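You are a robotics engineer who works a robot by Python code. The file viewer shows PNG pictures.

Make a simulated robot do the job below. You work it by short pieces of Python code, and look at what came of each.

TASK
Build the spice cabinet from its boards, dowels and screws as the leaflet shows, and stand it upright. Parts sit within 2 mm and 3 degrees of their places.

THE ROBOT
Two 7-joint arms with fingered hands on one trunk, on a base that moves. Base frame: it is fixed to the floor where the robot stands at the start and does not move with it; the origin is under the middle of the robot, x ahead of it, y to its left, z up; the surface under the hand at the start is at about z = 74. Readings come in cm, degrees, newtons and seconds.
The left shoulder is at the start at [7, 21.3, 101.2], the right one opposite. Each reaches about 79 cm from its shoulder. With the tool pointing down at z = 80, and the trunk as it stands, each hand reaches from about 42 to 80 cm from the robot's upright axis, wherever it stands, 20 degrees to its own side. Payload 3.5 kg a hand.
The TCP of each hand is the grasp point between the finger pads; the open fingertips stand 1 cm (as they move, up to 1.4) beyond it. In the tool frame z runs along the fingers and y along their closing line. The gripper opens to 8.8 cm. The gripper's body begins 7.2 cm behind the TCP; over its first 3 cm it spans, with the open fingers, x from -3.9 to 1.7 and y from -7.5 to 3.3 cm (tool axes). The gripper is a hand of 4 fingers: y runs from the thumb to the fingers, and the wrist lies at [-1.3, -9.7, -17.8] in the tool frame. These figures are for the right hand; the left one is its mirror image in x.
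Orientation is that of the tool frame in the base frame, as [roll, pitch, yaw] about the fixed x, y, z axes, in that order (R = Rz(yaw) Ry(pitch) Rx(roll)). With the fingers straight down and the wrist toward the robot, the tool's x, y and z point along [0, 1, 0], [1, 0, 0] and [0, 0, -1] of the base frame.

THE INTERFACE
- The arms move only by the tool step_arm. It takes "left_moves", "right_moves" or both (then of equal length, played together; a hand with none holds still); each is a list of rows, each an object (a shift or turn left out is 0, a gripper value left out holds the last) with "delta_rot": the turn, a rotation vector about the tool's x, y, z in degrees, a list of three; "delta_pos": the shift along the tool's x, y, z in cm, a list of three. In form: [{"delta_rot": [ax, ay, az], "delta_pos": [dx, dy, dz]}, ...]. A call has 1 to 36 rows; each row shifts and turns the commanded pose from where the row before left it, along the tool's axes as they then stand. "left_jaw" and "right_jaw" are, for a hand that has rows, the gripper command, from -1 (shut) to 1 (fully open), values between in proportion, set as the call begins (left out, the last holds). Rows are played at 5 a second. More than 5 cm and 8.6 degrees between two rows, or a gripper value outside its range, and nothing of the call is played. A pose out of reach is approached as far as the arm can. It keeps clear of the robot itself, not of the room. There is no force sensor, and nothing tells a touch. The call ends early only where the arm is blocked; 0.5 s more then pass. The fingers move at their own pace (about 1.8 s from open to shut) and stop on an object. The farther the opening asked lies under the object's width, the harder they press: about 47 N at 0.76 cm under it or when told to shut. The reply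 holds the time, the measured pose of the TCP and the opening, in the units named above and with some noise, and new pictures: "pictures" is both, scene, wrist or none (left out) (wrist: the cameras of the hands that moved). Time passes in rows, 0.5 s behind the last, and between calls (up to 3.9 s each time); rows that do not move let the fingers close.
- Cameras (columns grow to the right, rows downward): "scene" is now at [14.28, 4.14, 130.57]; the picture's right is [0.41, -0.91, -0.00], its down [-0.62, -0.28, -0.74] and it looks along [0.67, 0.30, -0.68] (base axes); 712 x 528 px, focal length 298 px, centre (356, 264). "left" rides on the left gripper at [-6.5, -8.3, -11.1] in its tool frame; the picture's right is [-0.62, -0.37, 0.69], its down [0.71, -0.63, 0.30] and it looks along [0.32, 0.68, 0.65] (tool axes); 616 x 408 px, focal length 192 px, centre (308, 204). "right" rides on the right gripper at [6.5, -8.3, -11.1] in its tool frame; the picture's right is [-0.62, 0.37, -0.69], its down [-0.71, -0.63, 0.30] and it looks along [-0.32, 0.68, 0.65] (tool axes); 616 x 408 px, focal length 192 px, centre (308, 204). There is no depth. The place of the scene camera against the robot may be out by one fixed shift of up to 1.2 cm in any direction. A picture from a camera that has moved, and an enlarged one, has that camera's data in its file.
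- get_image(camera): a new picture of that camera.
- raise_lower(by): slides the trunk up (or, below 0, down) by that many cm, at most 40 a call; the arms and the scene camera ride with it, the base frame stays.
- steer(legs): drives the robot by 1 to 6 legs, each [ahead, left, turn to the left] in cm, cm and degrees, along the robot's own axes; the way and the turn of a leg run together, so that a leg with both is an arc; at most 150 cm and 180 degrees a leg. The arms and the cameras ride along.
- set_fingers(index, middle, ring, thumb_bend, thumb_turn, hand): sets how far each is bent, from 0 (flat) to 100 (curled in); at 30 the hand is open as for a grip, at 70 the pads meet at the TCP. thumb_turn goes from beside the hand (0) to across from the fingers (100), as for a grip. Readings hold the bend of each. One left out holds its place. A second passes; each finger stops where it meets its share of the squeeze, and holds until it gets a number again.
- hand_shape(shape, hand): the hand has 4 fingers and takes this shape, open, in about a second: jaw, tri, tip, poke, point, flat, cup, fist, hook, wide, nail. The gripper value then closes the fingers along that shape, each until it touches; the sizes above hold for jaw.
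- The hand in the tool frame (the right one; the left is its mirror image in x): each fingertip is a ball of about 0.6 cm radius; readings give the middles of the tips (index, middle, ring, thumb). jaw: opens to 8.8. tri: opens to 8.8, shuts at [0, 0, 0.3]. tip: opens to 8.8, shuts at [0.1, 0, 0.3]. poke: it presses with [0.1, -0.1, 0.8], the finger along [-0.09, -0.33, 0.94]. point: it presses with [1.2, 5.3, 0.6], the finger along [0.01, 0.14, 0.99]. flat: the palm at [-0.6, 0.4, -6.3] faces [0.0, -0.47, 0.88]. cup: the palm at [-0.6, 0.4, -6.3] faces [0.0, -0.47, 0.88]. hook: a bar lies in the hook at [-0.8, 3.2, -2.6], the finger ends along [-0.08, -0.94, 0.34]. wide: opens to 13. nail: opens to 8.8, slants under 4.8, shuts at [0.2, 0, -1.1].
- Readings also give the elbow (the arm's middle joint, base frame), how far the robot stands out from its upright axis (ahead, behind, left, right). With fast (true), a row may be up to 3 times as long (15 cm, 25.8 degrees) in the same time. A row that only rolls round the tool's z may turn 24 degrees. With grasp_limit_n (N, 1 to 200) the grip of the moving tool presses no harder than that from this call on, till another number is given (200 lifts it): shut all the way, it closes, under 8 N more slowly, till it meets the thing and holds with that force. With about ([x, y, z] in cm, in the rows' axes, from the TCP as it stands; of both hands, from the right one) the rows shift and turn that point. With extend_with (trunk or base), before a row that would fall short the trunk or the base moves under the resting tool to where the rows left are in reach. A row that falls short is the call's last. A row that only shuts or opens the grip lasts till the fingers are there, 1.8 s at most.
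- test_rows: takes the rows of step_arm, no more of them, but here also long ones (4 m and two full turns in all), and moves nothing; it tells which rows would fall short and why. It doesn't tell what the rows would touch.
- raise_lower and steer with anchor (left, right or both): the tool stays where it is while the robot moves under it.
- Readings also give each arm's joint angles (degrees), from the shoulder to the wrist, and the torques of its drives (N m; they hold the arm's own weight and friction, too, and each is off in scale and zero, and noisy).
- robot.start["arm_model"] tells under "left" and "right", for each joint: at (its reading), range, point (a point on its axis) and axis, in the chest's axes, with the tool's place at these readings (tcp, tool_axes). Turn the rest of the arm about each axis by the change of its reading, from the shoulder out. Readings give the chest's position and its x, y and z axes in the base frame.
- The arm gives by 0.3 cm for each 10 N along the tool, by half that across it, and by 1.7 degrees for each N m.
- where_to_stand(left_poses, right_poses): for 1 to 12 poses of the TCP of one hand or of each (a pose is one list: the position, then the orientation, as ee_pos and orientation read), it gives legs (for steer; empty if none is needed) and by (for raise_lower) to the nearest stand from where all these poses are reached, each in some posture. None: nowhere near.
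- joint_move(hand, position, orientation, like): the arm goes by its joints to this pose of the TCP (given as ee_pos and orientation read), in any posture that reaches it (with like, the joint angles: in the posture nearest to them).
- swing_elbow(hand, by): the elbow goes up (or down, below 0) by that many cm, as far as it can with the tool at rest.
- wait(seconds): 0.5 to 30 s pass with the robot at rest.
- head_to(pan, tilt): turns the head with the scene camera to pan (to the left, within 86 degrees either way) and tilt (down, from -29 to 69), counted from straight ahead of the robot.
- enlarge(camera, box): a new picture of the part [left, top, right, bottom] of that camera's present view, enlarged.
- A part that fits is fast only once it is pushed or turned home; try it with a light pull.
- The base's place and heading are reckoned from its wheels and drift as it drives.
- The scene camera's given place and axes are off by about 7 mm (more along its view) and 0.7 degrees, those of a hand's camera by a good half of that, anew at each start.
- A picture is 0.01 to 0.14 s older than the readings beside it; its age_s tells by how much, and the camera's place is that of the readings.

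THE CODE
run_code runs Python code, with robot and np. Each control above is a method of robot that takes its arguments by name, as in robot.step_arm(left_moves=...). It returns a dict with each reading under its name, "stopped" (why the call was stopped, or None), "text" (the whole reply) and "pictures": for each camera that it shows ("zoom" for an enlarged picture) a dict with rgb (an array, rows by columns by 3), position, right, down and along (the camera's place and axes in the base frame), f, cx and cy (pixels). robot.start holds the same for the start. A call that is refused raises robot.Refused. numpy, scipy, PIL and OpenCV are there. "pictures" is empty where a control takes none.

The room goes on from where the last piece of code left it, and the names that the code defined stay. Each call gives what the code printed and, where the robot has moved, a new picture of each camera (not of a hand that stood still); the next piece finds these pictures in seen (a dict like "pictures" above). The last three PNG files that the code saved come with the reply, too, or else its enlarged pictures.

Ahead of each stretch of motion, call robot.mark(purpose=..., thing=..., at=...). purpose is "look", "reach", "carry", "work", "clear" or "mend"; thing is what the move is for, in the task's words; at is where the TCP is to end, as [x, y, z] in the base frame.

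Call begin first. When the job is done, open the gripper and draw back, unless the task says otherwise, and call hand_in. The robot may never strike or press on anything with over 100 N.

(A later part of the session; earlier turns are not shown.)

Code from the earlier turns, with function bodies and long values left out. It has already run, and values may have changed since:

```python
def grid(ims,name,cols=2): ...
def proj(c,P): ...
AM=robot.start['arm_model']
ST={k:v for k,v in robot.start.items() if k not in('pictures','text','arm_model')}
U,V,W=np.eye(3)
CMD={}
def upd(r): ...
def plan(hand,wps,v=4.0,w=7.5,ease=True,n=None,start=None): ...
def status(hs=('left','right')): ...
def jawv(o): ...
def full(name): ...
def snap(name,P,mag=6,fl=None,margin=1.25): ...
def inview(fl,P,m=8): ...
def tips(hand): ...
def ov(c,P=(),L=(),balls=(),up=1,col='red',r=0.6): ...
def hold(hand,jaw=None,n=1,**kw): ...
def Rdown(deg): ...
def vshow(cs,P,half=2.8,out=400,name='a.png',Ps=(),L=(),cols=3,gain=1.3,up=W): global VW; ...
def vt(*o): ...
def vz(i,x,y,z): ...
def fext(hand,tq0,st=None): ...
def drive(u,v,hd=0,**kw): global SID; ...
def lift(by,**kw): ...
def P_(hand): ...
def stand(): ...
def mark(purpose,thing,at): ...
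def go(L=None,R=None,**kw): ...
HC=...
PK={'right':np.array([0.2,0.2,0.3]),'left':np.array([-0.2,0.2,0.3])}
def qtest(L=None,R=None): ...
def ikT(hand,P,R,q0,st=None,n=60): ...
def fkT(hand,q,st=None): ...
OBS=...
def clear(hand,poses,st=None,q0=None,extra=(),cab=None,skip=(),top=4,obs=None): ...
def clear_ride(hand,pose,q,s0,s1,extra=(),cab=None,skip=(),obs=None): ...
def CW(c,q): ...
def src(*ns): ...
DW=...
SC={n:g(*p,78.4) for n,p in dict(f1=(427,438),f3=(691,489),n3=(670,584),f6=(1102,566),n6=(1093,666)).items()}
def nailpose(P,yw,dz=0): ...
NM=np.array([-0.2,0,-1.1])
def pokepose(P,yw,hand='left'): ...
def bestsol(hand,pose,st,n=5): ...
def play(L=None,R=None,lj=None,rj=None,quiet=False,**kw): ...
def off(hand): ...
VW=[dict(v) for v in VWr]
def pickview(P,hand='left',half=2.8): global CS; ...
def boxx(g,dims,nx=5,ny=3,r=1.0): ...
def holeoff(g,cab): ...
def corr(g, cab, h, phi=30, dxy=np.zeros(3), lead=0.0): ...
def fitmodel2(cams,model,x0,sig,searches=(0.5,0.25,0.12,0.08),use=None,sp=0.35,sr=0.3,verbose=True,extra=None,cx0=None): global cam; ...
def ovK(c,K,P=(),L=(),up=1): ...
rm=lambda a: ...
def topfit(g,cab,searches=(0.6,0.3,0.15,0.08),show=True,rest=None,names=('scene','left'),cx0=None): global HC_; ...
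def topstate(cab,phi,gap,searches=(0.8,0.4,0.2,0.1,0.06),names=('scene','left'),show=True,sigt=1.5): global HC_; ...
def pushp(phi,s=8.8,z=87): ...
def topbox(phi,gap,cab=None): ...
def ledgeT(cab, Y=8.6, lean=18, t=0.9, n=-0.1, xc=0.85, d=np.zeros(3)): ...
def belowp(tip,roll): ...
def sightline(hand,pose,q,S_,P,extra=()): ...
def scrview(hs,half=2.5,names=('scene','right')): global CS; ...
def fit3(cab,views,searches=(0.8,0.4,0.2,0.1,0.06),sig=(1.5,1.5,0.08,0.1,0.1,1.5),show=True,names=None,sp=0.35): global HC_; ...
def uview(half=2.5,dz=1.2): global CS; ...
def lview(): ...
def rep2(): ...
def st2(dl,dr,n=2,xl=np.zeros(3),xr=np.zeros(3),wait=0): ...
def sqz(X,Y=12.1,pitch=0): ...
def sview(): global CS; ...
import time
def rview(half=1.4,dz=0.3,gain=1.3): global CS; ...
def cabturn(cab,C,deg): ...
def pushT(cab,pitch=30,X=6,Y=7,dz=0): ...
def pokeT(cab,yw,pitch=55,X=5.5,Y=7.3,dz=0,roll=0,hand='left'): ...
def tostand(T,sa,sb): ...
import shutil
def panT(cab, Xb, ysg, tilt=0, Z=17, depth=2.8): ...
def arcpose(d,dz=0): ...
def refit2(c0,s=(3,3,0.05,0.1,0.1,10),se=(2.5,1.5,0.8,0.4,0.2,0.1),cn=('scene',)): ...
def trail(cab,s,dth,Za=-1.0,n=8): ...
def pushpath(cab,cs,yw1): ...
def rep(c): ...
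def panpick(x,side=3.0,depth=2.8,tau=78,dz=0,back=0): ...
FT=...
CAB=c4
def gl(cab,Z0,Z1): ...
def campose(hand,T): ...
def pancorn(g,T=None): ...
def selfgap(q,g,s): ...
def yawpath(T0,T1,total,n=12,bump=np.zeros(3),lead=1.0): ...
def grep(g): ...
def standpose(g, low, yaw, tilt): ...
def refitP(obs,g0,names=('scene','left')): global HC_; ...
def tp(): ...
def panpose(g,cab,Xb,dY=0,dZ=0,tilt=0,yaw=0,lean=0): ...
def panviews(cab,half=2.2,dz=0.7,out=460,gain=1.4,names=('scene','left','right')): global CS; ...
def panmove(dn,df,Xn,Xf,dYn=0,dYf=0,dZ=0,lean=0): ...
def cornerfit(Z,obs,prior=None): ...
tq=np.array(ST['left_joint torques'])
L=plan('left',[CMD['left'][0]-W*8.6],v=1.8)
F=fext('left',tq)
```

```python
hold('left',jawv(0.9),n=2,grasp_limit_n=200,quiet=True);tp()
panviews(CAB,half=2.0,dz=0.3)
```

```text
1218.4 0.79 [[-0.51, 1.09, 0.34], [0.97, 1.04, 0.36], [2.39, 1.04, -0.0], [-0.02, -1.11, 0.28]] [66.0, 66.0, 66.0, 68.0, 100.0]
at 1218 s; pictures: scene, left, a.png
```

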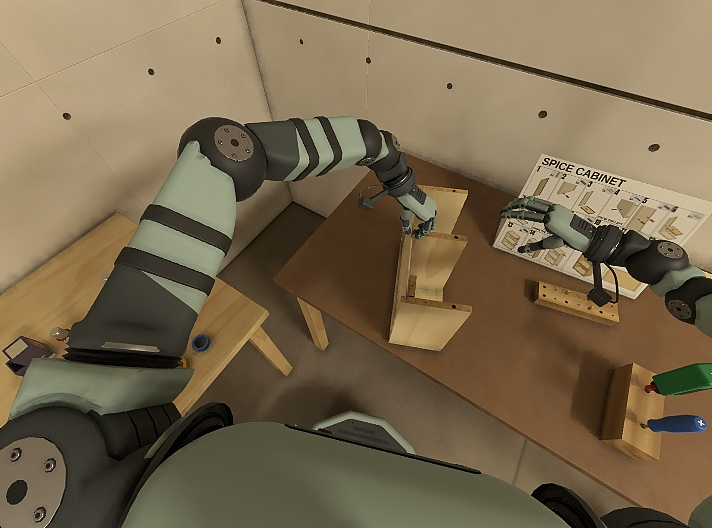

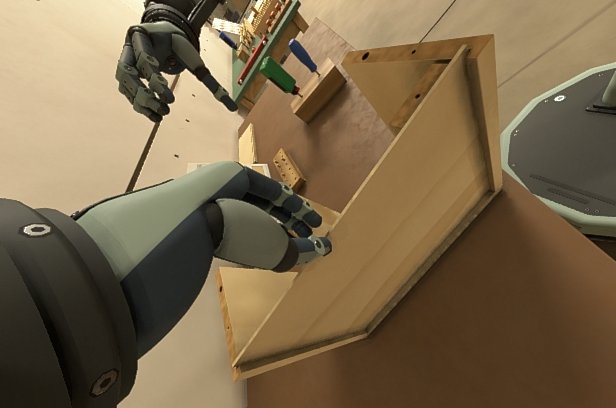

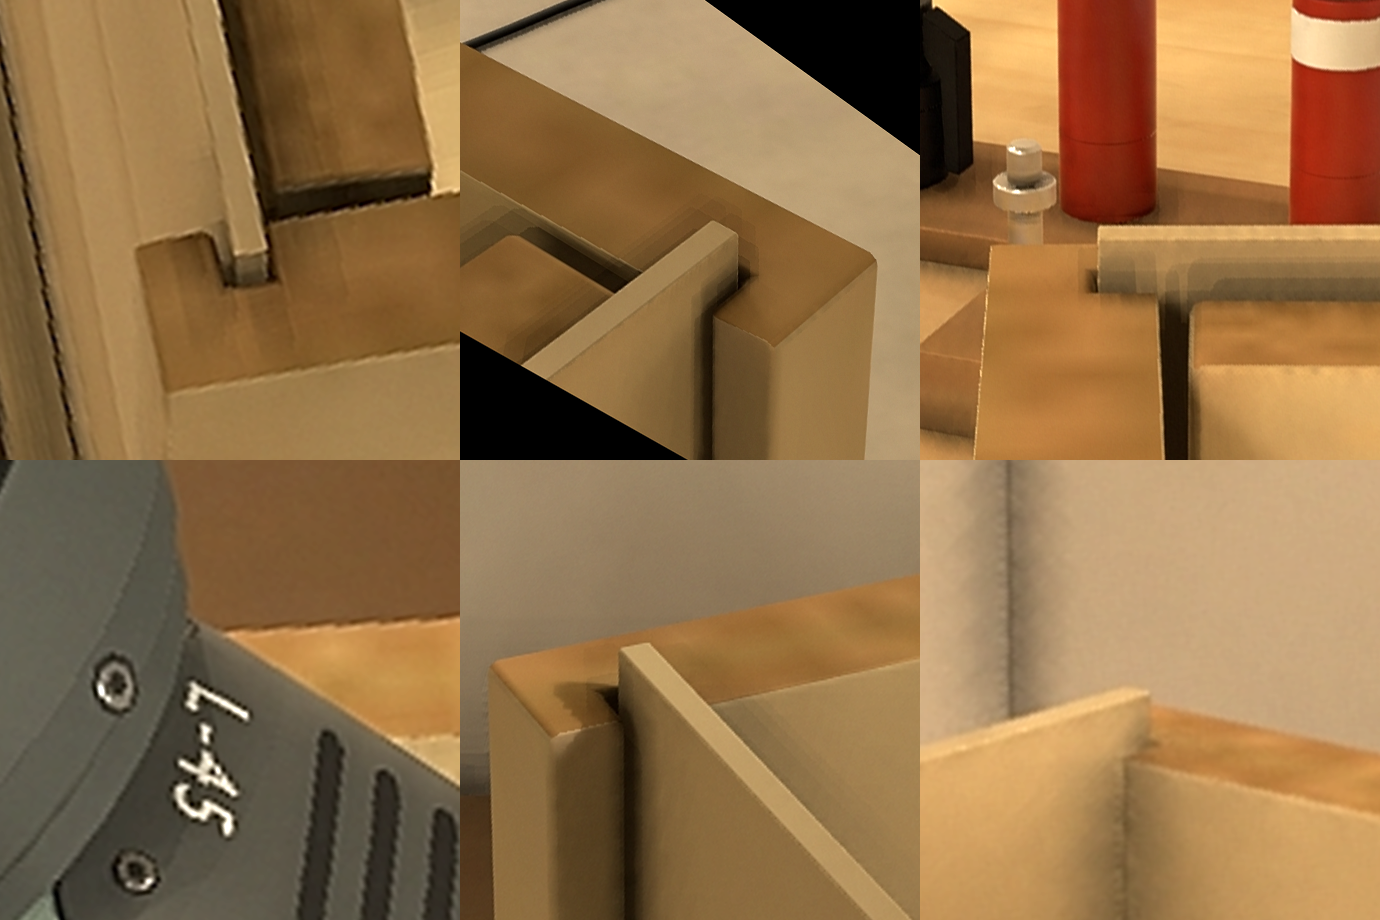

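```python
BUILT=['A','bot','shelf','rail','top','back'];OBS.pop('panel',None)
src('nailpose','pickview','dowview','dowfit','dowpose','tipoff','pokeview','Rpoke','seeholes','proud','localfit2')
print(DW,HC,PK)
```

```text
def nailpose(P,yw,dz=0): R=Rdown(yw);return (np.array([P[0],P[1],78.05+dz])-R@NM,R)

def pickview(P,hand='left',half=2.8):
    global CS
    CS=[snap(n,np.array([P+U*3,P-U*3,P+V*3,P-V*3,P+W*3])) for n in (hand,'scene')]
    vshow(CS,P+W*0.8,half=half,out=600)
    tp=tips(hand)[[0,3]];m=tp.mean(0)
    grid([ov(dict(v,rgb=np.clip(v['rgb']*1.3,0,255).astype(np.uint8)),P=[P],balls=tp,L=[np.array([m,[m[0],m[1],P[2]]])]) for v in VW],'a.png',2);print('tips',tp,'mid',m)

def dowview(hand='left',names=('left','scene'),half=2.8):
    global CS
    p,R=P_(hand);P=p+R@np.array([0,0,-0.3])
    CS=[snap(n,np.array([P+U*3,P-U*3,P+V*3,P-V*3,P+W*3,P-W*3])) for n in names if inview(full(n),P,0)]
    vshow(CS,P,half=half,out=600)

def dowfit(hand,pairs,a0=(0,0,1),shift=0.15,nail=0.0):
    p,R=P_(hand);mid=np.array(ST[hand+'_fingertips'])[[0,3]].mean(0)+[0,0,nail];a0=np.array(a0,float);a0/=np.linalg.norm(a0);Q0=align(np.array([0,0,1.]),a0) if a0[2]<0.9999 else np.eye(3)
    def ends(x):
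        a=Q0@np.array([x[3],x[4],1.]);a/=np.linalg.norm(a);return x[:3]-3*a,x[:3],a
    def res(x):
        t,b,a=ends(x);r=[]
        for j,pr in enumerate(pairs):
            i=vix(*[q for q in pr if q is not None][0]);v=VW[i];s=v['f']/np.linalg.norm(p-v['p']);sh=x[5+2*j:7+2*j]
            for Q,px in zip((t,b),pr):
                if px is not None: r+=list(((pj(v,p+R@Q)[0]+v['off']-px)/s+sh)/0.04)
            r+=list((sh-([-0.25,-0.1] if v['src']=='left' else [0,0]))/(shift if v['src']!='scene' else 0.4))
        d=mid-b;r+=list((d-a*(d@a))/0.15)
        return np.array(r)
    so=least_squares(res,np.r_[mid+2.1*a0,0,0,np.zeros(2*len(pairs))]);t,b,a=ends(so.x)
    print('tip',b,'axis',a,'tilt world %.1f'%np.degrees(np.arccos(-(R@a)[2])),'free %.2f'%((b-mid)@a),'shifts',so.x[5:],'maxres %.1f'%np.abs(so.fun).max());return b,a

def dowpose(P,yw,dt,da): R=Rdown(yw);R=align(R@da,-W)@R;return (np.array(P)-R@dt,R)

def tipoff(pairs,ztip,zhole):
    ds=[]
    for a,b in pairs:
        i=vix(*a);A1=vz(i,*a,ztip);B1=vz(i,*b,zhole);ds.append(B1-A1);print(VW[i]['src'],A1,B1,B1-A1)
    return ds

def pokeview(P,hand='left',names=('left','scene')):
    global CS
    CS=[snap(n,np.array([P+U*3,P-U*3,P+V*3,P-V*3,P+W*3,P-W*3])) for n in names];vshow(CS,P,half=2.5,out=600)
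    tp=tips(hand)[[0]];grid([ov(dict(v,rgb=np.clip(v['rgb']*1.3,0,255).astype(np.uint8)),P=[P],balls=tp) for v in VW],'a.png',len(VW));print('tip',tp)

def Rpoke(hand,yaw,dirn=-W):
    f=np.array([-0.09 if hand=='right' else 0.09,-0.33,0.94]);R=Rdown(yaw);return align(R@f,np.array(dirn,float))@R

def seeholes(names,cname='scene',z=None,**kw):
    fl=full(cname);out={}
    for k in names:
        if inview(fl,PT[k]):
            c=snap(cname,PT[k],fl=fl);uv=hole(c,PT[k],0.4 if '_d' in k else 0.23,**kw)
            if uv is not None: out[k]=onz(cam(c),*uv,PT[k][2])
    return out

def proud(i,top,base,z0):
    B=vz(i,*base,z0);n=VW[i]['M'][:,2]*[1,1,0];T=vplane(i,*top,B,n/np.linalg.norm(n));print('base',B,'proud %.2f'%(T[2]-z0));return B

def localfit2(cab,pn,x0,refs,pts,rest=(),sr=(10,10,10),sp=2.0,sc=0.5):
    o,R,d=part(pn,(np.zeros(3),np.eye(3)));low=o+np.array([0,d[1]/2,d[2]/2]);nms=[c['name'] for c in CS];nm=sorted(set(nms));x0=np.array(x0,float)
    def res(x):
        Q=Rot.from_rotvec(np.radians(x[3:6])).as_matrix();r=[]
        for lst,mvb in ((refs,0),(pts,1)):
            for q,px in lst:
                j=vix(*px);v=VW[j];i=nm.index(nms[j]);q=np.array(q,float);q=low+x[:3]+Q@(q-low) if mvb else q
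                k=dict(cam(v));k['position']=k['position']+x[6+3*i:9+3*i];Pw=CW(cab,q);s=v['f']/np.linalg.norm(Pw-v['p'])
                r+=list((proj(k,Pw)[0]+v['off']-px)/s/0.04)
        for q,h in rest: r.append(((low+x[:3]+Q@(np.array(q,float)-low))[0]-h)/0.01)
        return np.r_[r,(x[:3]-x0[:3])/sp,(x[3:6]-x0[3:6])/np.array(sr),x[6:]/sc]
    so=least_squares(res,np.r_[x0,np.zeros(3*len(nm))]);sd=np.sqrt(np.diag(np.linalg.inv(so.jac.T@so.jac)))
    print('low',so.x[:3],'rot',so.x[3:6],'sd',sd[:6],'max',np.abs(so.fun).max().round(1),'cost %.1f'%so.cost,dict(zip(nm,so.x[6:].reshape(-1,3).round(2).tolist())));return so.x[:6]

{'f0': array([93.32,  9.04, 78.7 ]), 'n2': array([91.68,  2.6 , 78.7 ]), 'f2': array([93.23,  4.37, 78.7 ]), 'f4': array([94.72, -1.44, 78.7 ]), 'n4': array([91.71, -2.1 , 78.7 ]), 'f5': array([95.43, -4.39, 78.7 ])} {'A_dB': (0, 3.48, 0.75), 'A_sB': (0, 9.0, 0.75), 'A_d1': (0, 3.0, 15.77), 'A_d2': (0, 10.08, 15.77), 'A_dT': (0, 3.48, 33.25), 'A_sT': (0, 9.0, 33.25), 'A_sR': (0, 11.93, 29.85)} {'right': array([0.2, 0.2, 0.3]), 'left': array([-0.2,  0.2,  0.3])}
at 1218 s; pictures: none, as the robot has not moved
```

```python
EH={k:np.array([25,HC['A_'+k][1],HC['A_'+k][2]]) for k in ('dB','d1','d2','dT','sB','sT','sR')}
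for k in EH: print(k,CW(CAB,EH[k]).round(1),end='; ')
print(NM)
fs=full('scene');z=snap('scene',np.array([[90,11,77],[97,-8,77],[97,11,79],[90,-8,77]]),fl=fs);vshow([z],np.array([93.5,1,78.]),half=11,out=900,Ps=[DW[k] for k in ('f2','f4','n4','f5')]+[SC[k] for k in ('f1','f3','n3')],cols=1)
for s in [(26,22,0,108),(26,26,0,110),(26,28,-8,110),(25,20,5,112),(26,24,0,116)]:
    print(s,'pick',[bestsol('right',nailpose(DW[k],-31),s) for k in ('f2','f5')])
    for k in ('dB','d2','dT'):
        print('    ',k,[(yw,(bestsol('right',(CW(CAB,EH[k])+W*3.2,Rdown(yw)),s,n=4) or [None])[0]) for yw in (10,40,70)],'poke L',[(yw,(bestsol('left',pokepose(CW(CAB,EH[k])+W*2,yw),s,n=4) or [None])[0]) for yw in (-20,-60)])
```

```text
dB [ 88.6  45.1 100.7]; d1 [ 75.1  38.5 100.7]; d2 [ 72.2  45.  100.7]; dT [ 58.9  31.9 100.7]; sB [ 86.4  50.1 100.7]; sT [ 56.6  37.  100.7]; sR [ 58.6  41.  100.7]; [-0.2  0.  -1.1]
(26, 22, 0, 108) pick [(23, [98, 0, 36, 50, 49, -2, 1]), (31, [96, 8, 31, 43, 41, -7, -7])]
     dB [(10, None), (40, None), (70, None)] poke L [(-20, 45), (-60, 43)]
     d2 [(10, None), (40, 1), (70, 6)] poke L [(-20, 13), (-60, 29)]
     dT [(10, 17), (40, 25), (70, 27)] poke L [(-20, None), (-60, None)]
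(26, 26, 0, 110) pick [(28, [97, 5, 35, 51, 45, 0, -1]), (34, [93, 11, 30, 40, 37, -8, -9])]
     dB [(10, None), (40, None), (70, None)] poke L [(-20, 37), (-60, 32)]
     d2 [(10, None), (40, 11), (70, 16)] poke L [(-20, 6), (-60, 22)]
     dT [(10, 18), (40, 16), (70, 19)] poke L [(-20, None), (-60, None)]
(26, 28, -8, 110) pick [(18, [78, 0, 97, 20, 49, 32, -61]), (9, [80, -4, -22, 11, 0, -37, 37])]
     dB [(10, None), (40, None), (70, None)] poke L [(-20, 39), (-60, 32)]
     d2 [(10, None), (40, 5), (70, 9)] poke L [(-20, 2), (-60, 11)]
     dT [(10, 20), (40, 19), (70, 23)] poke L [(-20, None), (-60, None)]
(25, 20, 5, 112) pick [(26, [93, 3, 34, 47, 47, 0, 4]), (34, [92, 11, 30, 42, 39, -5, -4])]
     dB [(10, None), (40, None), (70, None)] poke L [(-20, 47), (-60, 42)]
     d2 [(10, None), (40, 3), (70, 9)] poke L [(-20, 18), (-60, 23)]
     dT [(10, 15), (40, 23), (70, 24)] poke L [(-20, None), (-60, 3)]
(26, 24, 0, 116) pick [(22, [85, -1, 33, 37, 43, -1, -2]), (24, [81, 3, 16, 26, 29, -16, 3])]
     dB [(10, None), (40, None), (70, None)] poke L [(-20, 29), (-60, 52)]
     d2 [(10, None), (40, 7), (70, 12)] poke L [(-20, 8), (-60, 32)]
     dT [(10, 15), (40, 15), (70, 18)] poke L [(-20, None), (-60, None)]
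at 1218 s; pictures: a.png
```

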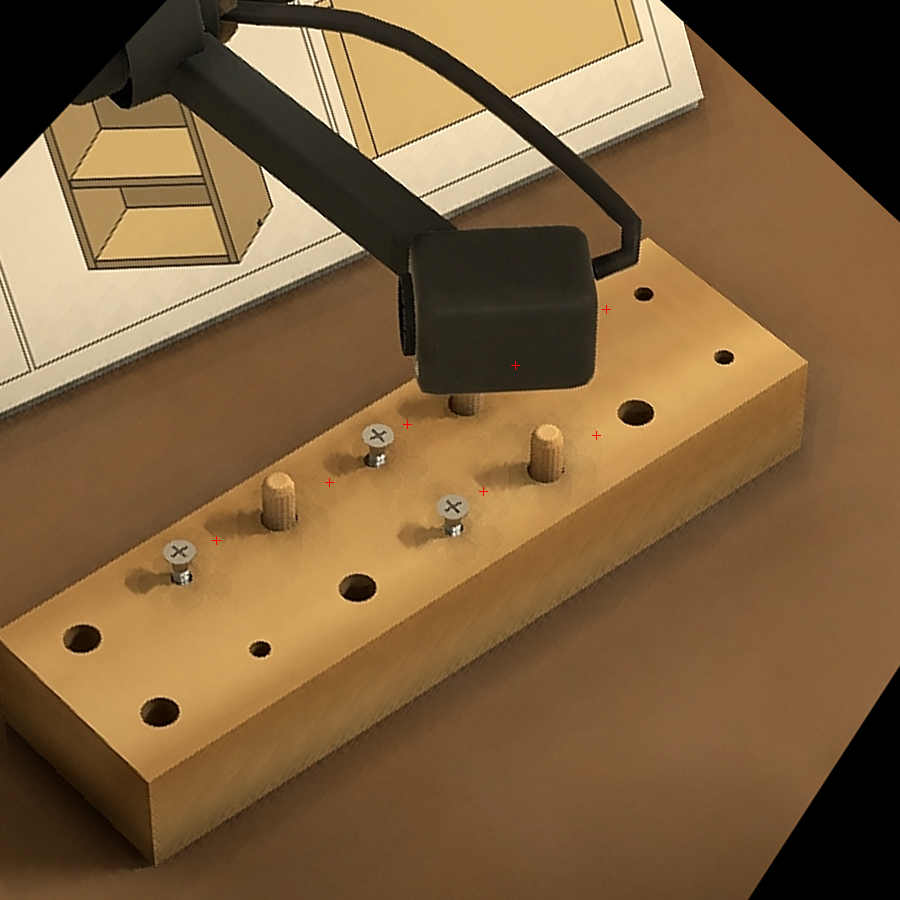

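```python
def bm(hd,T,s): 
    r=bestsol(hd,T,s,n=4);return r[0] if r else None
for s in [(26,22,22,114),(26,18,25,116),(24,22,25,118),(25,14,30,114),(26,26,15,118)]:
    print(s,'pick',[(yw,[bm('right',nailpose(DW[k]+[-0.3,1,0],yw),s) for k in ('f2','f5')]) for yw in (-31,45,59)])
    for k in ('dB','d1','d2','dT'):
        print('    ',k,[(yw,bm('right',(CW(CAB,EH[k])+W*3.2,Rdown(yw)),s)) for yw in (30,55,80)],'poke L',[(yw,bm('left',pokepose(CW(CAB,EH[k])+W*2,yw),s)) for yw in (-10,-50)])
```

```text
(26, 22, 22, 114) pick [(-31, [41, 48]), (45, [69, 54]), (59, [62, 40])]
     dB [(30, 18), (55, 24), (80, 23)] poke L [(-10, 20), (-50, 24)]
     d1 [(30, 29), (55, 39), (80, 40)] poke L [(-10, 30), (-50, 43)]
     d2 [(30, 23), (55, 34), (80, 38)] poke L [(-10, 25), (-50, 33)]
     dT [(30, 3), (55, 2), (80, 6)] poke L [(-10, None), (-50, 8)]
(26, 18, 25, 116) pick [(-31, [40, 47]), (45, [70, 58]), (59, [64, 46])]
     dB [(30, 14), (55, 21), (80, 20)] poke L [(-10, 37), (-50, None)]
     d1 [(30, 29), (55, 41), (80, 43)] poke L [(-10, 34), (-50, 43)]
     d2 [(30, 19), (55, 30), (80, 34)] poke L [(-10, 29), (-50, 48)]
     dT [(30, 8), (55, 6), (80, 9)] poke L [(-10, None), (-50, 11)]
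(24, 22, 25, 118) pick [(-31, [45, 53]), (45, [59, 35]), (59, [48, None])]
     dB [(30, 23), (55, 29), (80, 27)] poke L [(-10, 16), (-50, None)]
     d1 [(30, 32), (55, 40), (80, 43)] poke L [(-10, 38), (-50, 26)]
     d2 [(30, 27), (55, 37), (80, 41)] poke L [(-10, 31), (-50, 33)]
     dT [(30, 1), (55, None), (80, 5)] poke L [(-10, 1), (-50, 15)]
(25, 14, 30, 114) pick [(-31, [38, 45]), (45, [65, 65]), (59, [68, 56])]
     dB [(30, 10), (55, 19), (80, None)] poke L [(-10, 26), (-50, None)]
     d1 [(30, 29), (55, 39), (80, 41)] poke L [(-10, 42), (-50, 47)]
     d2 [(30, 18), (55, 29), (80, 33)] poke L [(-10, 27), (-50, 54)]
     dT [(30, 15), (55, 12), (80, 14)] poke L [(-10, 1), (-50, 21)]
(26, 26, 15, 118) pick [(-31, [46, 54]), (45, [53, 20]), (59, [40, None])]
     dB [(30, 20), (55, 22), (80, 19)] poke L [(-10, 25), (-50, 29)]
     d1 [(30, 33), (55, 39), (80, 45)] poke L [(-10, 23), (-50, 40)]
     d2 [(30, 22), (55, 32), (80, 35)] poke L [(-10, 15), (-50, 36)]
     dT [(30, None), (55, None), (80, 4)] poke L [(-10, None), (-50, 2)]
at 1218 s; pictures: none, as the robot has not moved
```

```python
def marg(hd,T,s,inits):
    rg=np.array(AM[hd]['range']);b=-99;bq=None
    for q0 in inits:
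        q,e=ikT(hd,*T,np.array(q0,float),s)
        if e<0.2:
            m=min((q-rg[:,0]).min(),(rg[:,1]-q).min())
            if m>b: b=m;bq=q
    return round(b),bq
IR=[[125,40,50,100,45,-10,-20],[130,20,50,70,30,-50,-80],[150,70,50,125,60,10,-60]]
t0=time.time();out=[]
for s in [(u,v,h,z) for u,v,h in ((23,16,22),(24,14,24),(25,16,22),(22,18,22),(24,18,18),(26,12,26),(21,20,25)) for z in (113,119)]:
    r={}
    for k,ys in (('dB',(55,75)),('dT',(40,70,100,120))):
        r[k]=max((marg('right',(CW(CAB,EH[k])+W*3.5,Rdown(yw)),s,IR)[0],yw) for yw in ys)
    for k,ys in (('dB',(-10,10)),('dT',(-50,-80))):
        r['p'+k]=max((marg('left',pokepose(CW(CAB,EH[k])+W*2,yw),s,IR)[0],yw) for yw in ys)
    r['pick']=marg('right',nailpose(DW['f5']+[-.3,1,0],50),s,[[80,30,40,60,30,10,-50]])[0]
    print(s,r)
print(time.time()-t0)
```

```text
(23, 16, 22, 113) {'dB': (-99, 75), 'dT': (35, 120), 'pdB': (38, -10), 'pdT': (35, -80), 'pick': 45}
(23, 16, 22, 119) {'dB': (-99, 75), 'dT': (32, 120), 'pdB': (39, -10), 'pdT': (35, -80), 'pick': 26}
(24, 14, 24, 113) {'dB': (-99, 75), 'dT': (34, 120), 'pdB': (38, -10), 'pdT': (36, -80), 'pick': 55}
(24, 14, 24, 119) {'dB': (-99, 75), 'dT': (32, 120), 'pdB': (38, -10), 'pdT': (35, -80), 'pick': 41}
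(25, 16, 22, 113) {'dB': (8, 55), 'dT': (31, 120), 'pdB': (42, -10), 'pdT': (30, -80), 'pick': 56}
(25, 16, 22, 119) {'dB': (9, 55), 'dT': (28, 120), 'pdB': (43, -10), 'pdT': (30, -80), 'pick': 42}
(22, 18, 22, 113) {'dB': (-99, 75), 'dT': (33, 120), 'pdB': (34, -10), 'pdT': (36, -80), 'pick': 36}
(22, 18, 22, 119) {'dB': (6, 55), 'dT': (30, 120), 'pdB': (35, -10), 'pdT': (36, -80), 'pick': -99}
(24, 18, 18, 113) {'dB': (-99, 75), 'dT': (33, 120), 'pdB': (46, -10), 'pdT': (28, -80), 'pick': 43}
(24, 18, 18, 119) {'dB': (4, 55), 'dT': (31, 120), 'pdB': (46, -10), 'pdT': (27, -80), 'pick': 21}
(26, 12, 26, 113) {'dB': (7, 55), 'dT': (33, 120), 'pdB': (40, -10), 'pdT': (35, -80), 'pick': 67}
(26, 12, 26, 119) {'dB': (8, 55), 'dT': (30, 120), 'pdB': (40, -10), 'pdT': (34, -80), 'pick': 56}
(21, 20, 25, 113) {'dB': (18, 55), 'dT': (29, 120), 'pdB': (24, -10), 'pdT': (41, -80), 'pick': 28}
(21, 20, 25, 119) {'dB': (20, 55), 'dT': (27, 120), 'pdB': (25, -10), 'pdT': (41, -80), 'pick': -99}
22.32790231704712
at 1218 s; pictures: none, as the robot has not moved
```

```python
S9=(25,20,25,114.0);st=stand();s1=st[:3]+(S9[3],)
for k in DW: DW[k]=DW[k]+[-0.3,1.05,0]
for k in SC: SC[k]=np.array(SC[k])+[-0.3,1.05,0]
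WAITL=pokepose(np.array([68,56,110.]),-35);preN=nailpose(DW['n4'],59,12)
for hd,T in (('left',WAITL),('right',preN)):
    m,q=marg(hd,T,S9,IR+[[80,30,40,60,30,10,-50]]);print(hd,m,q.round());T0=tostand(T,S9,st);print('  now at',T0[0]);clear(hd,[T],S9,q)
    clear_ride(hd,tostand(T,S9,s1),q,s1,S9)
for k in ('n4','f5','f2'):
    T=nailpose(DW[k],59);m,q=marg('right',T,S9,[[80,30,40,60,30,10,-50]]);print(k,m);clear('right',[T],S9,q,skip=('rack','table'))
k=campose('left',WAITL);print(proj(k,CW(CAB,[EH[n] for n in ('dB','d1','d2','dT')])).round())
p,R=CMD['left'];L=plan('left',[p+W*5,tostand(WAITL,S9,st)],v=3.5);Rr=plan('right',[tostand(preN,S9,st)],v=3.5);print(len(L),len(Rr),qtest(L,Rr));clear('right',Rr,extra=FT['right'])
```

```text
left 44 [126.  53.  65.  94.  30. -35. -80.]
  now at [ 61.91  62.46 124.04]
left ikerr 0.0 [(12.2, 'back', 'tcp', 0), (12.9, 'shelf', 'tcp', 0), (17.5, 'rail', 'tcp', 0), (17.8, 'bot', 'tcp', 0)] q [126, 53, 66, 94, 31, -35, -80]
left ride [(12.2, 'back', 'tcp', 13), (12.9, 'shelf', 'tcp', 13), (17.5, 'rail', 'tcp', 13), (17.8, 'bot', 'tcp', 13)]
right 47 [ 123.   70.   36.   75.   33.  -31. -105.]
  now at [ 81.63   3.81 102.19]
right ikerr 0.0 [(4.7, 'leaf', 'hand', 0), (6.8, 'drv', 'cam', 0), (9.2, 'rack', 'tcp', 0), (13.9, 'table', 'tcp', 0)] q [123, 70, 36, 75, 33, -31, -105]
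right ride [(4.7, 'leaf', 'hand', 13), (6.8, 'drv', 'cam', 13), (9.2, 'rack', 'tcp', 13), (12.7, 'blue', 'cam', 4)]
n4 64
right ikerr 0.0 [(0.6, 'drv', 'fore', 0), (4.7, 'leaf', 'hand', 0), (6.9, 'block', 'cam', 0), (9.8, 'blue', 'fore', 0)] q [101, 60, 24, 66, -5, -31, -88]
f5 44
right ikerr 0.0 [(1.0, 'leaf', 'hand', 0), (1.6, 'drv', 'fore', 0), (7.3, 'block', 'cam', 0), (8.9, 'blue', 'fore', 0)] q [88, 55, 30, 46, -11, -43, -82]
f2 64
right ikerr 0.0 [(3.2, 'leaf', 'hand', 0), (4.3, 'drv', 'fore', 0), (11.5, 'blue', 'fore', 0), (12.3, 'block', 'cam', 0)] q [98, 53, 28, 66, -2, -26, -84]
[[322. 198.]
 [390. 163.]
 [391. 196.]
 [566.  79.]]
10 10 (True, 'every row is in reach ')
right ikerr 0.0 [(11.5, 'shelf', 'tcp', 0), (12.2, 'drv', 'th', 9), (13.9, 'leaf', 'f', 9), (14.6, 'top', 'th', 0)] q [135, 57, 1, 78, 1, -35, -84]
at 1218 s; pictures: scene
```

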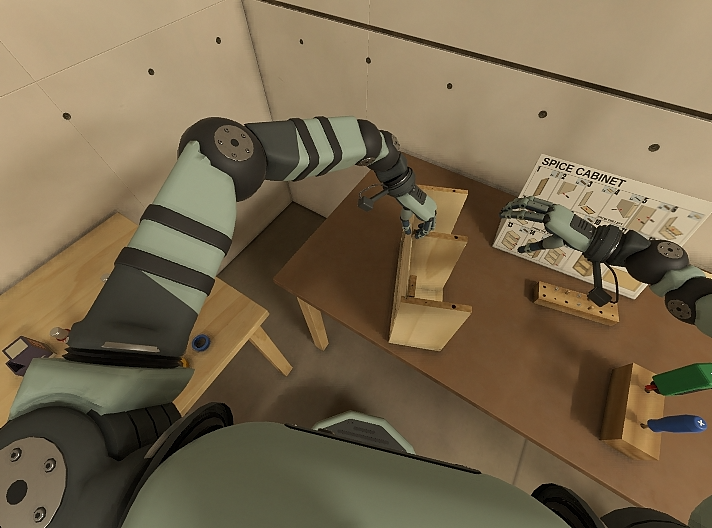

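```python
for s in (S9,(25,20,25,118)):
  for yw in (-31,-20,45):
    for k in ('n4','f5'):
        T=nailpose(DW[k],yw)
        for q0 in ([80,30,40,60,30,10,-10],[100,20,10,70,10,-10,0]):
            q,e=ikT('right',*T,np.array(q0,float),s);print(s[3],yw,k,'el',fkT('right',q,s)[2][3].round(0),end=' ');clear('right',[T],s,q,skip=('rack','table'),top=3)
```

```text
114.0 -31 n4 el [ 68.  -7. 116.] right ikerr 0.0 [(5.8, 'leaf', 'hand', 0), (7.9, 'drv', 'fore', 0), (10.2, 'block', 'palm', 0)] q [103, 48, 34, 84, 46, 24, 2]
114.0 -31 n4 el [ 69.   1. 120.] right ikerr 0.0 [(5.8, 'leaf', 'hand', 0), (10.2, 'block', 'palm', 0), (10.7, 'drv', 'fore', 0)] q [110, 31, 5, 86, 30, 14, 22]
114.0 -31 f5 el [ 68.  -6. 115.] right ikerr 0.0 [(2.1, 'leaf', 'hand', 0), (6.9, 'drv', 'fore', 0), (11.7, 'block', 'palm', 0)] q [100, 48, 35, 72, 42, 17, -5]
114.0 -31 f5 el [ 70.   0. 118.] right ikerr 0.0 [(2.1, 'leaf', 'hand', 0), (9.3, 'drv', 'fore', 0), (11.7, 'block', 'palm', 0)] q [106, 32, 4, 75, 26, 7, 17]
114.0 -20 n4 el [ 67.  -9. 116.] right ikerr 0.0 [(5.7, 'leaf', 'hand', 0), (6.1, 'drv', 'fore', 0), (9.9, 'block', 'palm', 0)] q [105, 54, 33, 87, 38, 25, -13]
114.0 -20 n4 el [ 69.  -1. 121.] right ikerr 0.0 [(5.7, 'leaf', 'hand', 0), (9.1, 'drv', 'wrist', 0), (9.9, 'block', 'palm', 0)] q [112, 33, 1, 89, 20, 17, 9]
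114.0 -20 f5 el [ 68.  -8. 116.] right ikerr 0.0 [(1.9, 'leaf', 'hand', 0), (5.2, 'drv', 'fore', 0), (11.1, 'block', 'palm2', 0)] q [102, 52, 33, 75, 33, 17, -18]
114.0 -20 f5 el [ 69.  -1. 119.] right ikerr 0.0 [(1.9, 'leaf', 'hand', 0), (7.8, 'drv', 'fore', 0), (11.1, 'block', 'palm2', 0)] q [108, 35, 1, 77, 16, 9, 5]
114.0 45 n4 el [ 66. -12. 116.] right ikerr 0.0 [(0.9, 'drv', 'fore', 0), (4.8, 'leaf', 'hand', 0), (8.5, 'block', 'palm2', 0)] q [108, 58, 12, 74, -9, -17, -74]
114.0 45 n4 el [ 68.  -7. 117.] right ikerr 0.0 [(2.3, 'drv', 'fore', 0), (4.8, 'leaf', 'hand', 0), (8.5, 'block', 'palm2', 0)] q [107, 45, -11, 72, -33, -12, -53]
114.0 45 f5 el [ 67. -10. 114.] right ikerr 0.0 [(1.1, 'leaf', 'hand', 0), (1.3, 'drv', 'fore', 0), (8.3, 'block', 'cam', 0)] q [98, 55, 17, 57, -14, -27, -68]
114.0 45 f5 el [ 68.  -8. 114.] right ikerr 0.0 [(1.1, 'leaf', 'hand', 0), (1.8, 'drv', 'fore', 0), (8.3, 'block', 'cam', 0)] q [97, 47, -3, 53, -34, -22, -49]
118 -31 n4 el [ 69.  -6. 118.] right ikerr 0.0 [(5.8, 'leaf', 'hand', 0), (8.4, 'drv', 'fore', 0), (10.2, 'block', 'palm', 0)] q [95, 47, 36, 78, 42, 25, 2]
118 -31 n4 el [ 70.   1. 121.] right ikerr 0.0 [(5.8, 'leaf', 'hand', 0), (10.2, 'block', 'palm', 0), (11.0, 'drv', 'wrist', 0)] q [102, 30, 7, 81, 28, 15, 22]
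118 -31 f5 el [ 69.  -5. 116.] right ikerr 0.0 [(2.1, 'leaf', 'hand', 0), (7.5, 'drv', 'fore', 0), (11.7, 'block', 'palm', 0)] q [92, 45, 36, 66, 38, 17, -4]
118 -31 f5 el [ 70.   1. 119.] right ikerr 0.0 [(2.1, 'leaf', 'hand', 0), (9.6, 'drv', 'fore', 0), (11.7, 'block', 'palm', 0)] q [98, 31, 6, 68, 24, 7, 18]
118 -20 n4 el [ 68.  -8. 118.] right ikerr 0.0 [(5.7, 'leaf', 'hand', 0), (6.8, 'drv', 'fore', 0), (9.9, 'block', 'palm', 0)] q [97, 51, 33, 82, 32, 25, -12]
118 -20 n4 el [ 70.  -0. 121.] right ikerr 0.0 [(5.7, 'leaf', 'hand', 0), (9.1, 'drv', 'wrist', 0), (9.9, 'block', 'palm', 0)] q [104, 33, 4, 83, 18, 18, 10]
118 -20 f5 el [ 68.  -7. 117.] right ikerr 0.0 [(1.9, 'leaf', 'hand', 0), (5.9, 'drv', 'fore', 0), (11.1, 'block', 'palm2', 0)] q [94, 49, 33, 70, 28, 17, -16]
118 -20 f5 el [ 70.  -1. 119.] right ikerr 0.0 [(1.9, 'leaf', 'hand', 0), (8.1, 'drv', 'fore', 0), (11.1, 'block', 'palm2', 0)] q [100, 34, 3, 71, 14, 10, 7]
118 45 n4 el [ 67. -10. 117.] right ikerr 0.0 [(1.5, 'drv', 'fore', 0), (4.8, 'leaf', 'hand', 0), (8.5, 'block', 'palm2', 0)] q [96, 55, 14, 67, -16, -16, -69]
118 45 n4 el [ 68.  -6. 118.] right ikerr 0.0 [(2.4, 'drv', 'fore', 0), (4.8, 'leaf', 'hand', 0), (8.5, 'block', 'palm2', 0)] q [96, 44, -6, 64, -35, -10, -52]
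118 45 f5 el [ 67.  -9. 114.] right ikerr 0.0 [(1.1, 'leaf', 'hand', 0), (1.5, 'drv', 'fore', 0), (8.3, 'block', 'cam', 0)] q [85, 52, 21, 48, -20, -27, -63]
118 45 f5 el [ 68.  -7. 113.] right ikerr 0.0 [(1.1, 'leaf', 'hand', 0), (1.7, 'drv', 'fore', 0), (8.3, 'block', 'cam', 0)] q [84, 47, 5, 43, -36, -22, -47]
at 1218 s; pictures: none, as the robot has not moved
```

```python
preN=nailpose(DW['n4'],-31,12);m,q=marg('right',preN,S9,[[100,40,20,80,30,10,10]]);print(m,q.round());clear_ride('right',tostand(preN,S9,s1),q,s1,S9)
p,R=CMD['left'];Rr=plan('right',[tostand(preN,S9,st)],v=3.5);L=plan('left',[p+W*5,tostand(WAITL,S9,st)],n=len(Rr));clear('right',Rr,extra=FT['right'])
mark('reach','dowel',nailpose(DW['n4'],-31)[0])
go(L=L,R=Rr,quiet=True);lift(S9[3]-stand()[3]);drive(*S9[:3])
upd(robot.hand_shape(shape='nail',hand='right'));upd(robot.hand_shape(shape='poke',hand='left'));upd(robot.head_to(pan=-22,tilt=46));status()
```

```text
37 [131.  40.  12.  95.  47.  10.  10.]
right ride [(5.8, 'leaf', 'hand', 13), (9.2, 'rack', 'tcp', 13), (11.1, 'drv', 'palm', 7), (13.9, 'table', 'tcp', 13)]
right ikerr 0.0 [(11.3, 'shelf', 'tcp', 0), (13.8, 'drv', 'f', 18), (14.0, 'top', 'th', 0), (14.1, 'leaf', 'f', 18)] q [121, 55, 40, 92, 65, 21, -1]
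stand [ 16.82  28.87  21.41 114.27] None
stand [ 24.79  20.2   25.31 114.21] None
left at [ 67.96  56.27 110.7 ] dev [ 0.46 -0.51 -0.54] rot [0.4 0.3 0.5] open 0.0 q [123, 53, 70, 94, 35, -33, -81]
right at [91.55 -0.94 88.41] dev [ 0.12 -0.62 -0.98] rot [-0.1  0.3 -0.4] open 7.98 q [127, 50, 27, 94, 58, 16, 4]
at 1231 s; pictures: scene, right, left
```

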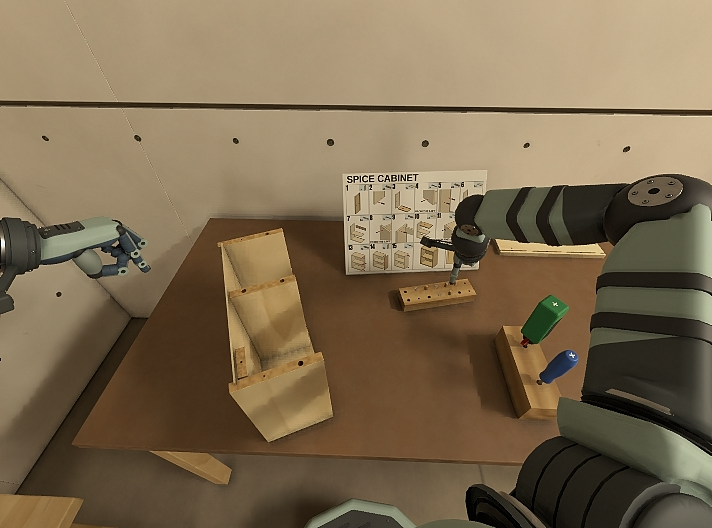

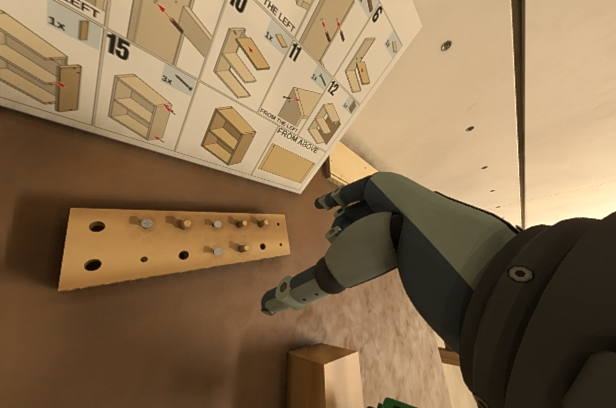

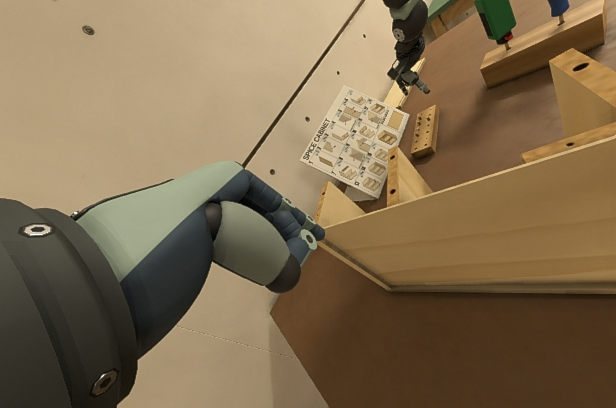

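```python
CAB0=CAB;c5=refit2(CAB,s=(1.5,1.5,0.05,0.1,0.1,2),se=(1.2,0.6,0.3,0.15,0.1));shutil.copy('a.png','s1.png')
Q=np.array([DW[k] for k in ('f2','f4','n4','f5')]+[SC[k] for k in ('f1','f3','n3')]);c_=Q.mean(0)
CS=[snap(n,np.vstack([Q+W*1,Q-W*2,c_+V*8,c_-V*8])) for n in ('right','scene')];vshow(CS,c_,half=7.5,out=700,Ps=Q)
```

```text
fit [90.46 42.02 75.78  0.18  0.06  0.01] n 508 inl 410 edges 33 sd [0.01 0.01 0.02 0.03 0.03 0.02] shift 
yaw -66.12
[90.46 42.02 75.67]
at 1236 s; pictures: s1.png, a.png
```

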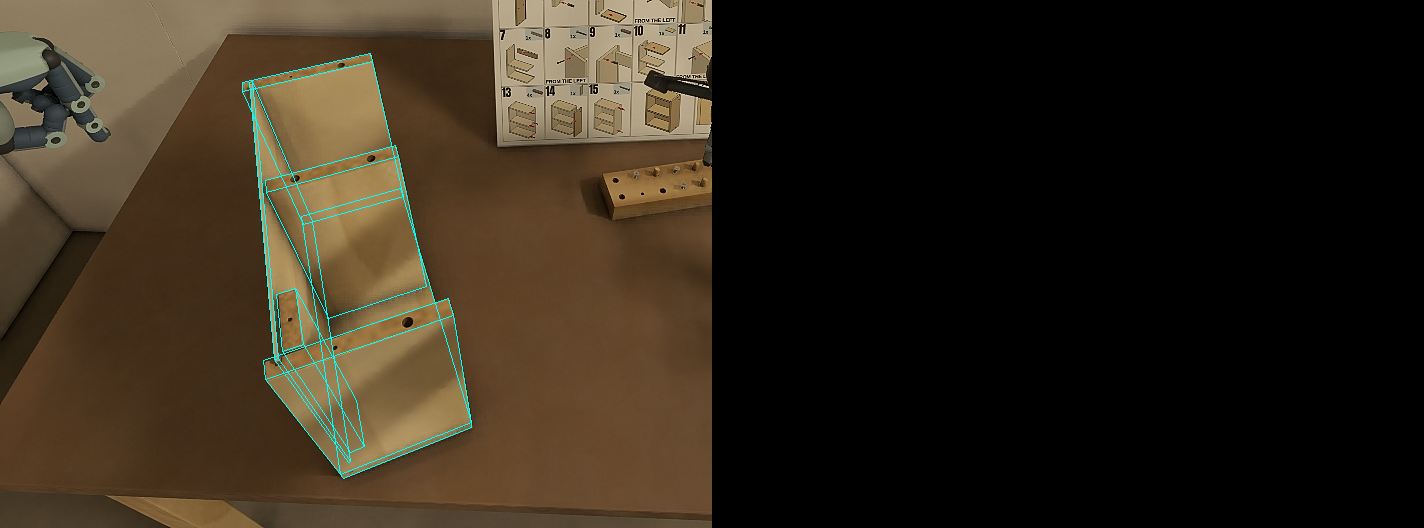

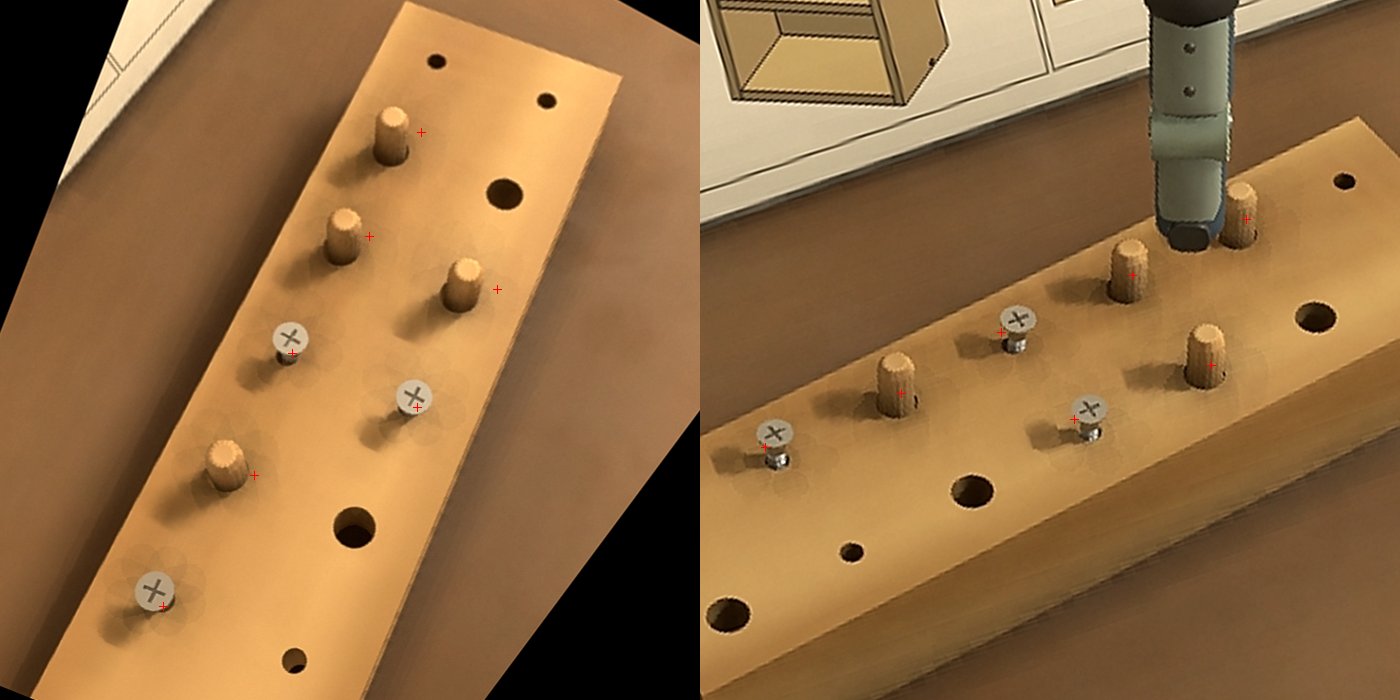

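```python
CAB=c5;Yc=CAB[1][:,1];Zc=CAB[1][:,2]
for D,zz,lst in ((DW,78.7,(('f5',(392,116),(1241,188)),('f4',(344,218),(1130,247)),('n4',(466,269),(1206,332)),('f2',(225,450),(895,360)))),(SC,78.4,(('f3',(290,338),(1018,319)),('n3',(414,396),(1090,408)),('f1',(155,591),(774,433))))):
    for k,a,b in lst:
        A1=vz(0,*a,zz);B1=vz(1,*b,zz);print(k,A1,B1,vt((0,*a),(1,*b)));D[k]=(A1+B1)/2
def nailpose(P,yw,dz=0,hand='right'):
    R=Rdown(yw);return (np.array([P[0],P[1],78.05+dz])-R@(NM*[-1 if hand=='right' else 1,1,1]),R)
T=nailpose(DW['n4'],-31,2.4);o=off('right');L=plan('right',[(T[0]-o,T[1])],v=2.2)
go(R=L+L[-1:]*2,rj=jawv(1.9),quiet=True);status(('right',));pickview(DW['n4'],'right')
```

```text
f5 [95.96 -3.29 78.7 ] [96.08 -3.59 78.7 ] (array([96.08, -3.51, 78.57]), array([0.13, 0.13]))
f4 [95.17 -0.43 78.7 ] [95.24 -0.64 78.7 ] (array([95.21, -0.55, 78.67]), array([0.1, 0.1]))
n4 [92.25 -1.05 78.7 ] [92.35 -1.28 78.7 ] (array([92.28, -1.17, 78.7 ]), array([0.11, 0.11]))
f2 [93.75  5.38 78.7 ] [93.87  5.24 78.7 ] (array([93.68,  5.37, 78.93]), array([0.06, 0.06]))
f3 [94.37  2.52 78.4 ] [94.34  2.29 78.4 ] (array([94.43,  2.36, 78.26]), array([0.11, 0.11]))
n3 [91.44  1.96 78.4 ] [91.42  1.72 78.4 ] (array([91.47,  1.8 , 78.29]), array([0.12, 0.12]))
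f1 [93.05  8.39 78.4 ] [93.05  8.22 78.4 ] (array([93.  ,  8.32, 78.49]), array([0.08, 0.08]))
right at [92.07 -1.29 79.47] dev [-0.01 -0.58 -0.86] rot [-0.1  0.3 -0.1] open 1.56 q [111, 47, 26, 86, 45, 20, 5]
tips [[92.87 -1.35 80.69]
 [91.34 -0.61 80.85]] mid [92.11 -0.98 80.77]
at 1240 s; pictures: scene, right, a.png
```

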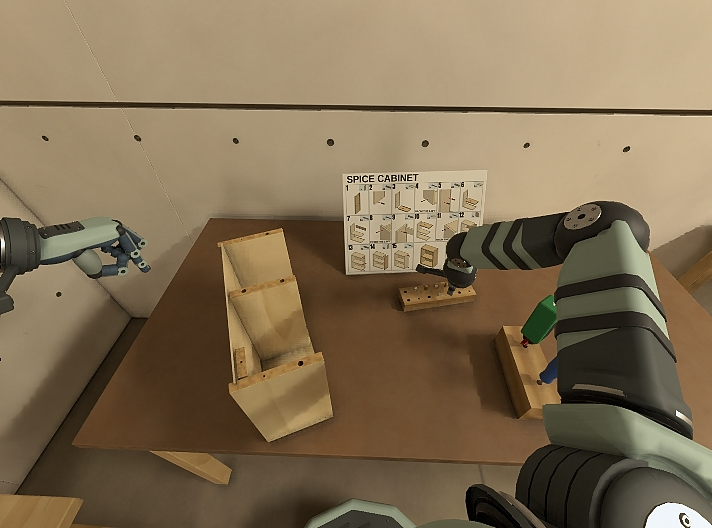

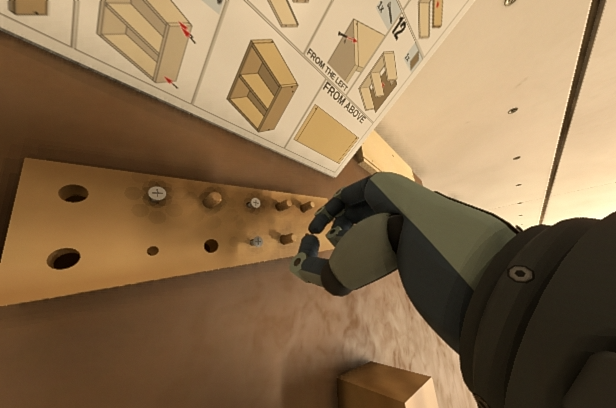

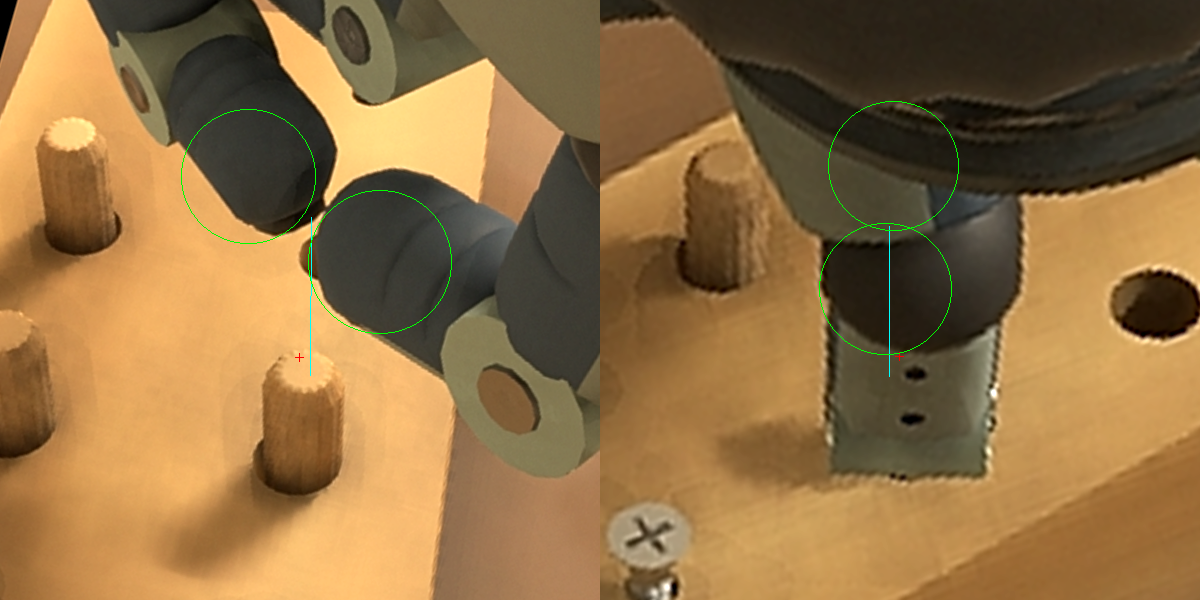

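```python
def tpr(hd='right'): p,R=P_(hd);print(ST['time_s'],ST[hd+'_opening'],np.round(ST[hd+'_fingertips'],2).tolist(),ST[hd+'_bend'])
tpr();upd(robot.wait(seconds=0.5));tpr()
```

```text
1240.0 1.56 [[0.36, 0.71, -1.22], [-0.69, -0.28, -4.04], [-2.09, -0.59, -4.66], [0.2, -0.98, -1.38]] [75.0, 94.0, 96.0, 50.0, 100.0]
1240.5 1.88 [[0.26, 1.64, -0.96], [-0.7, -0.35, -3.96], [-2.1, -0.66, -4.61], [0.17, -1.55, -1.13]] [71.0, 93.0, 95.0, 50.0, 100.0]
at 1240 s; pictures: scene, right
```

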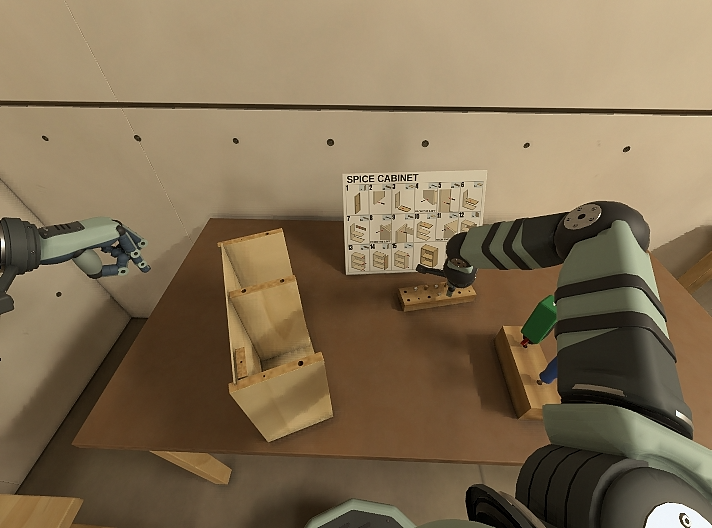

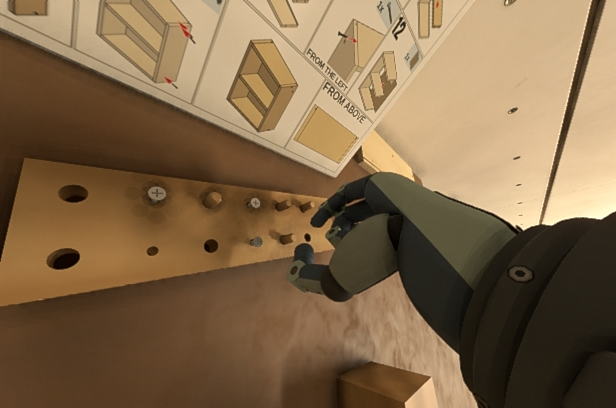

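```python
def pickview2(P,hand='right',half=2.8,names=('right','left')):
    global CS
    CS=[snap(n,np.array([P+U*3,P-U*3,P+V*3,P-V*3,P+W*3])) for n in names if inview(full(n),P,0)]
    vshow(CS,P+W*0.8,half=half,out=600)
    tp=tips(hand)[[0,3]];m=tp.mean(0)
    grid([ov(dict(v,rgb=np.clip(v['rgb']*1.3,0,255).astype(np.uint8)),P=[P],balls=tp,L=[np.array([m,[m[0],m[1],P[2]]])]) for v in VW],'a.png',2);print('tips',tp,'mid',m,'P',P)
pickview2(DW['n4'])
```

```text
tips [[93.62 -1.93 80.43]
 [90.84 -0.36 80.61]] mid [92.23 -1.14 80.52] P [92.3  -1.16 78.7 ]
at 1240 s; pictures: a.png
```

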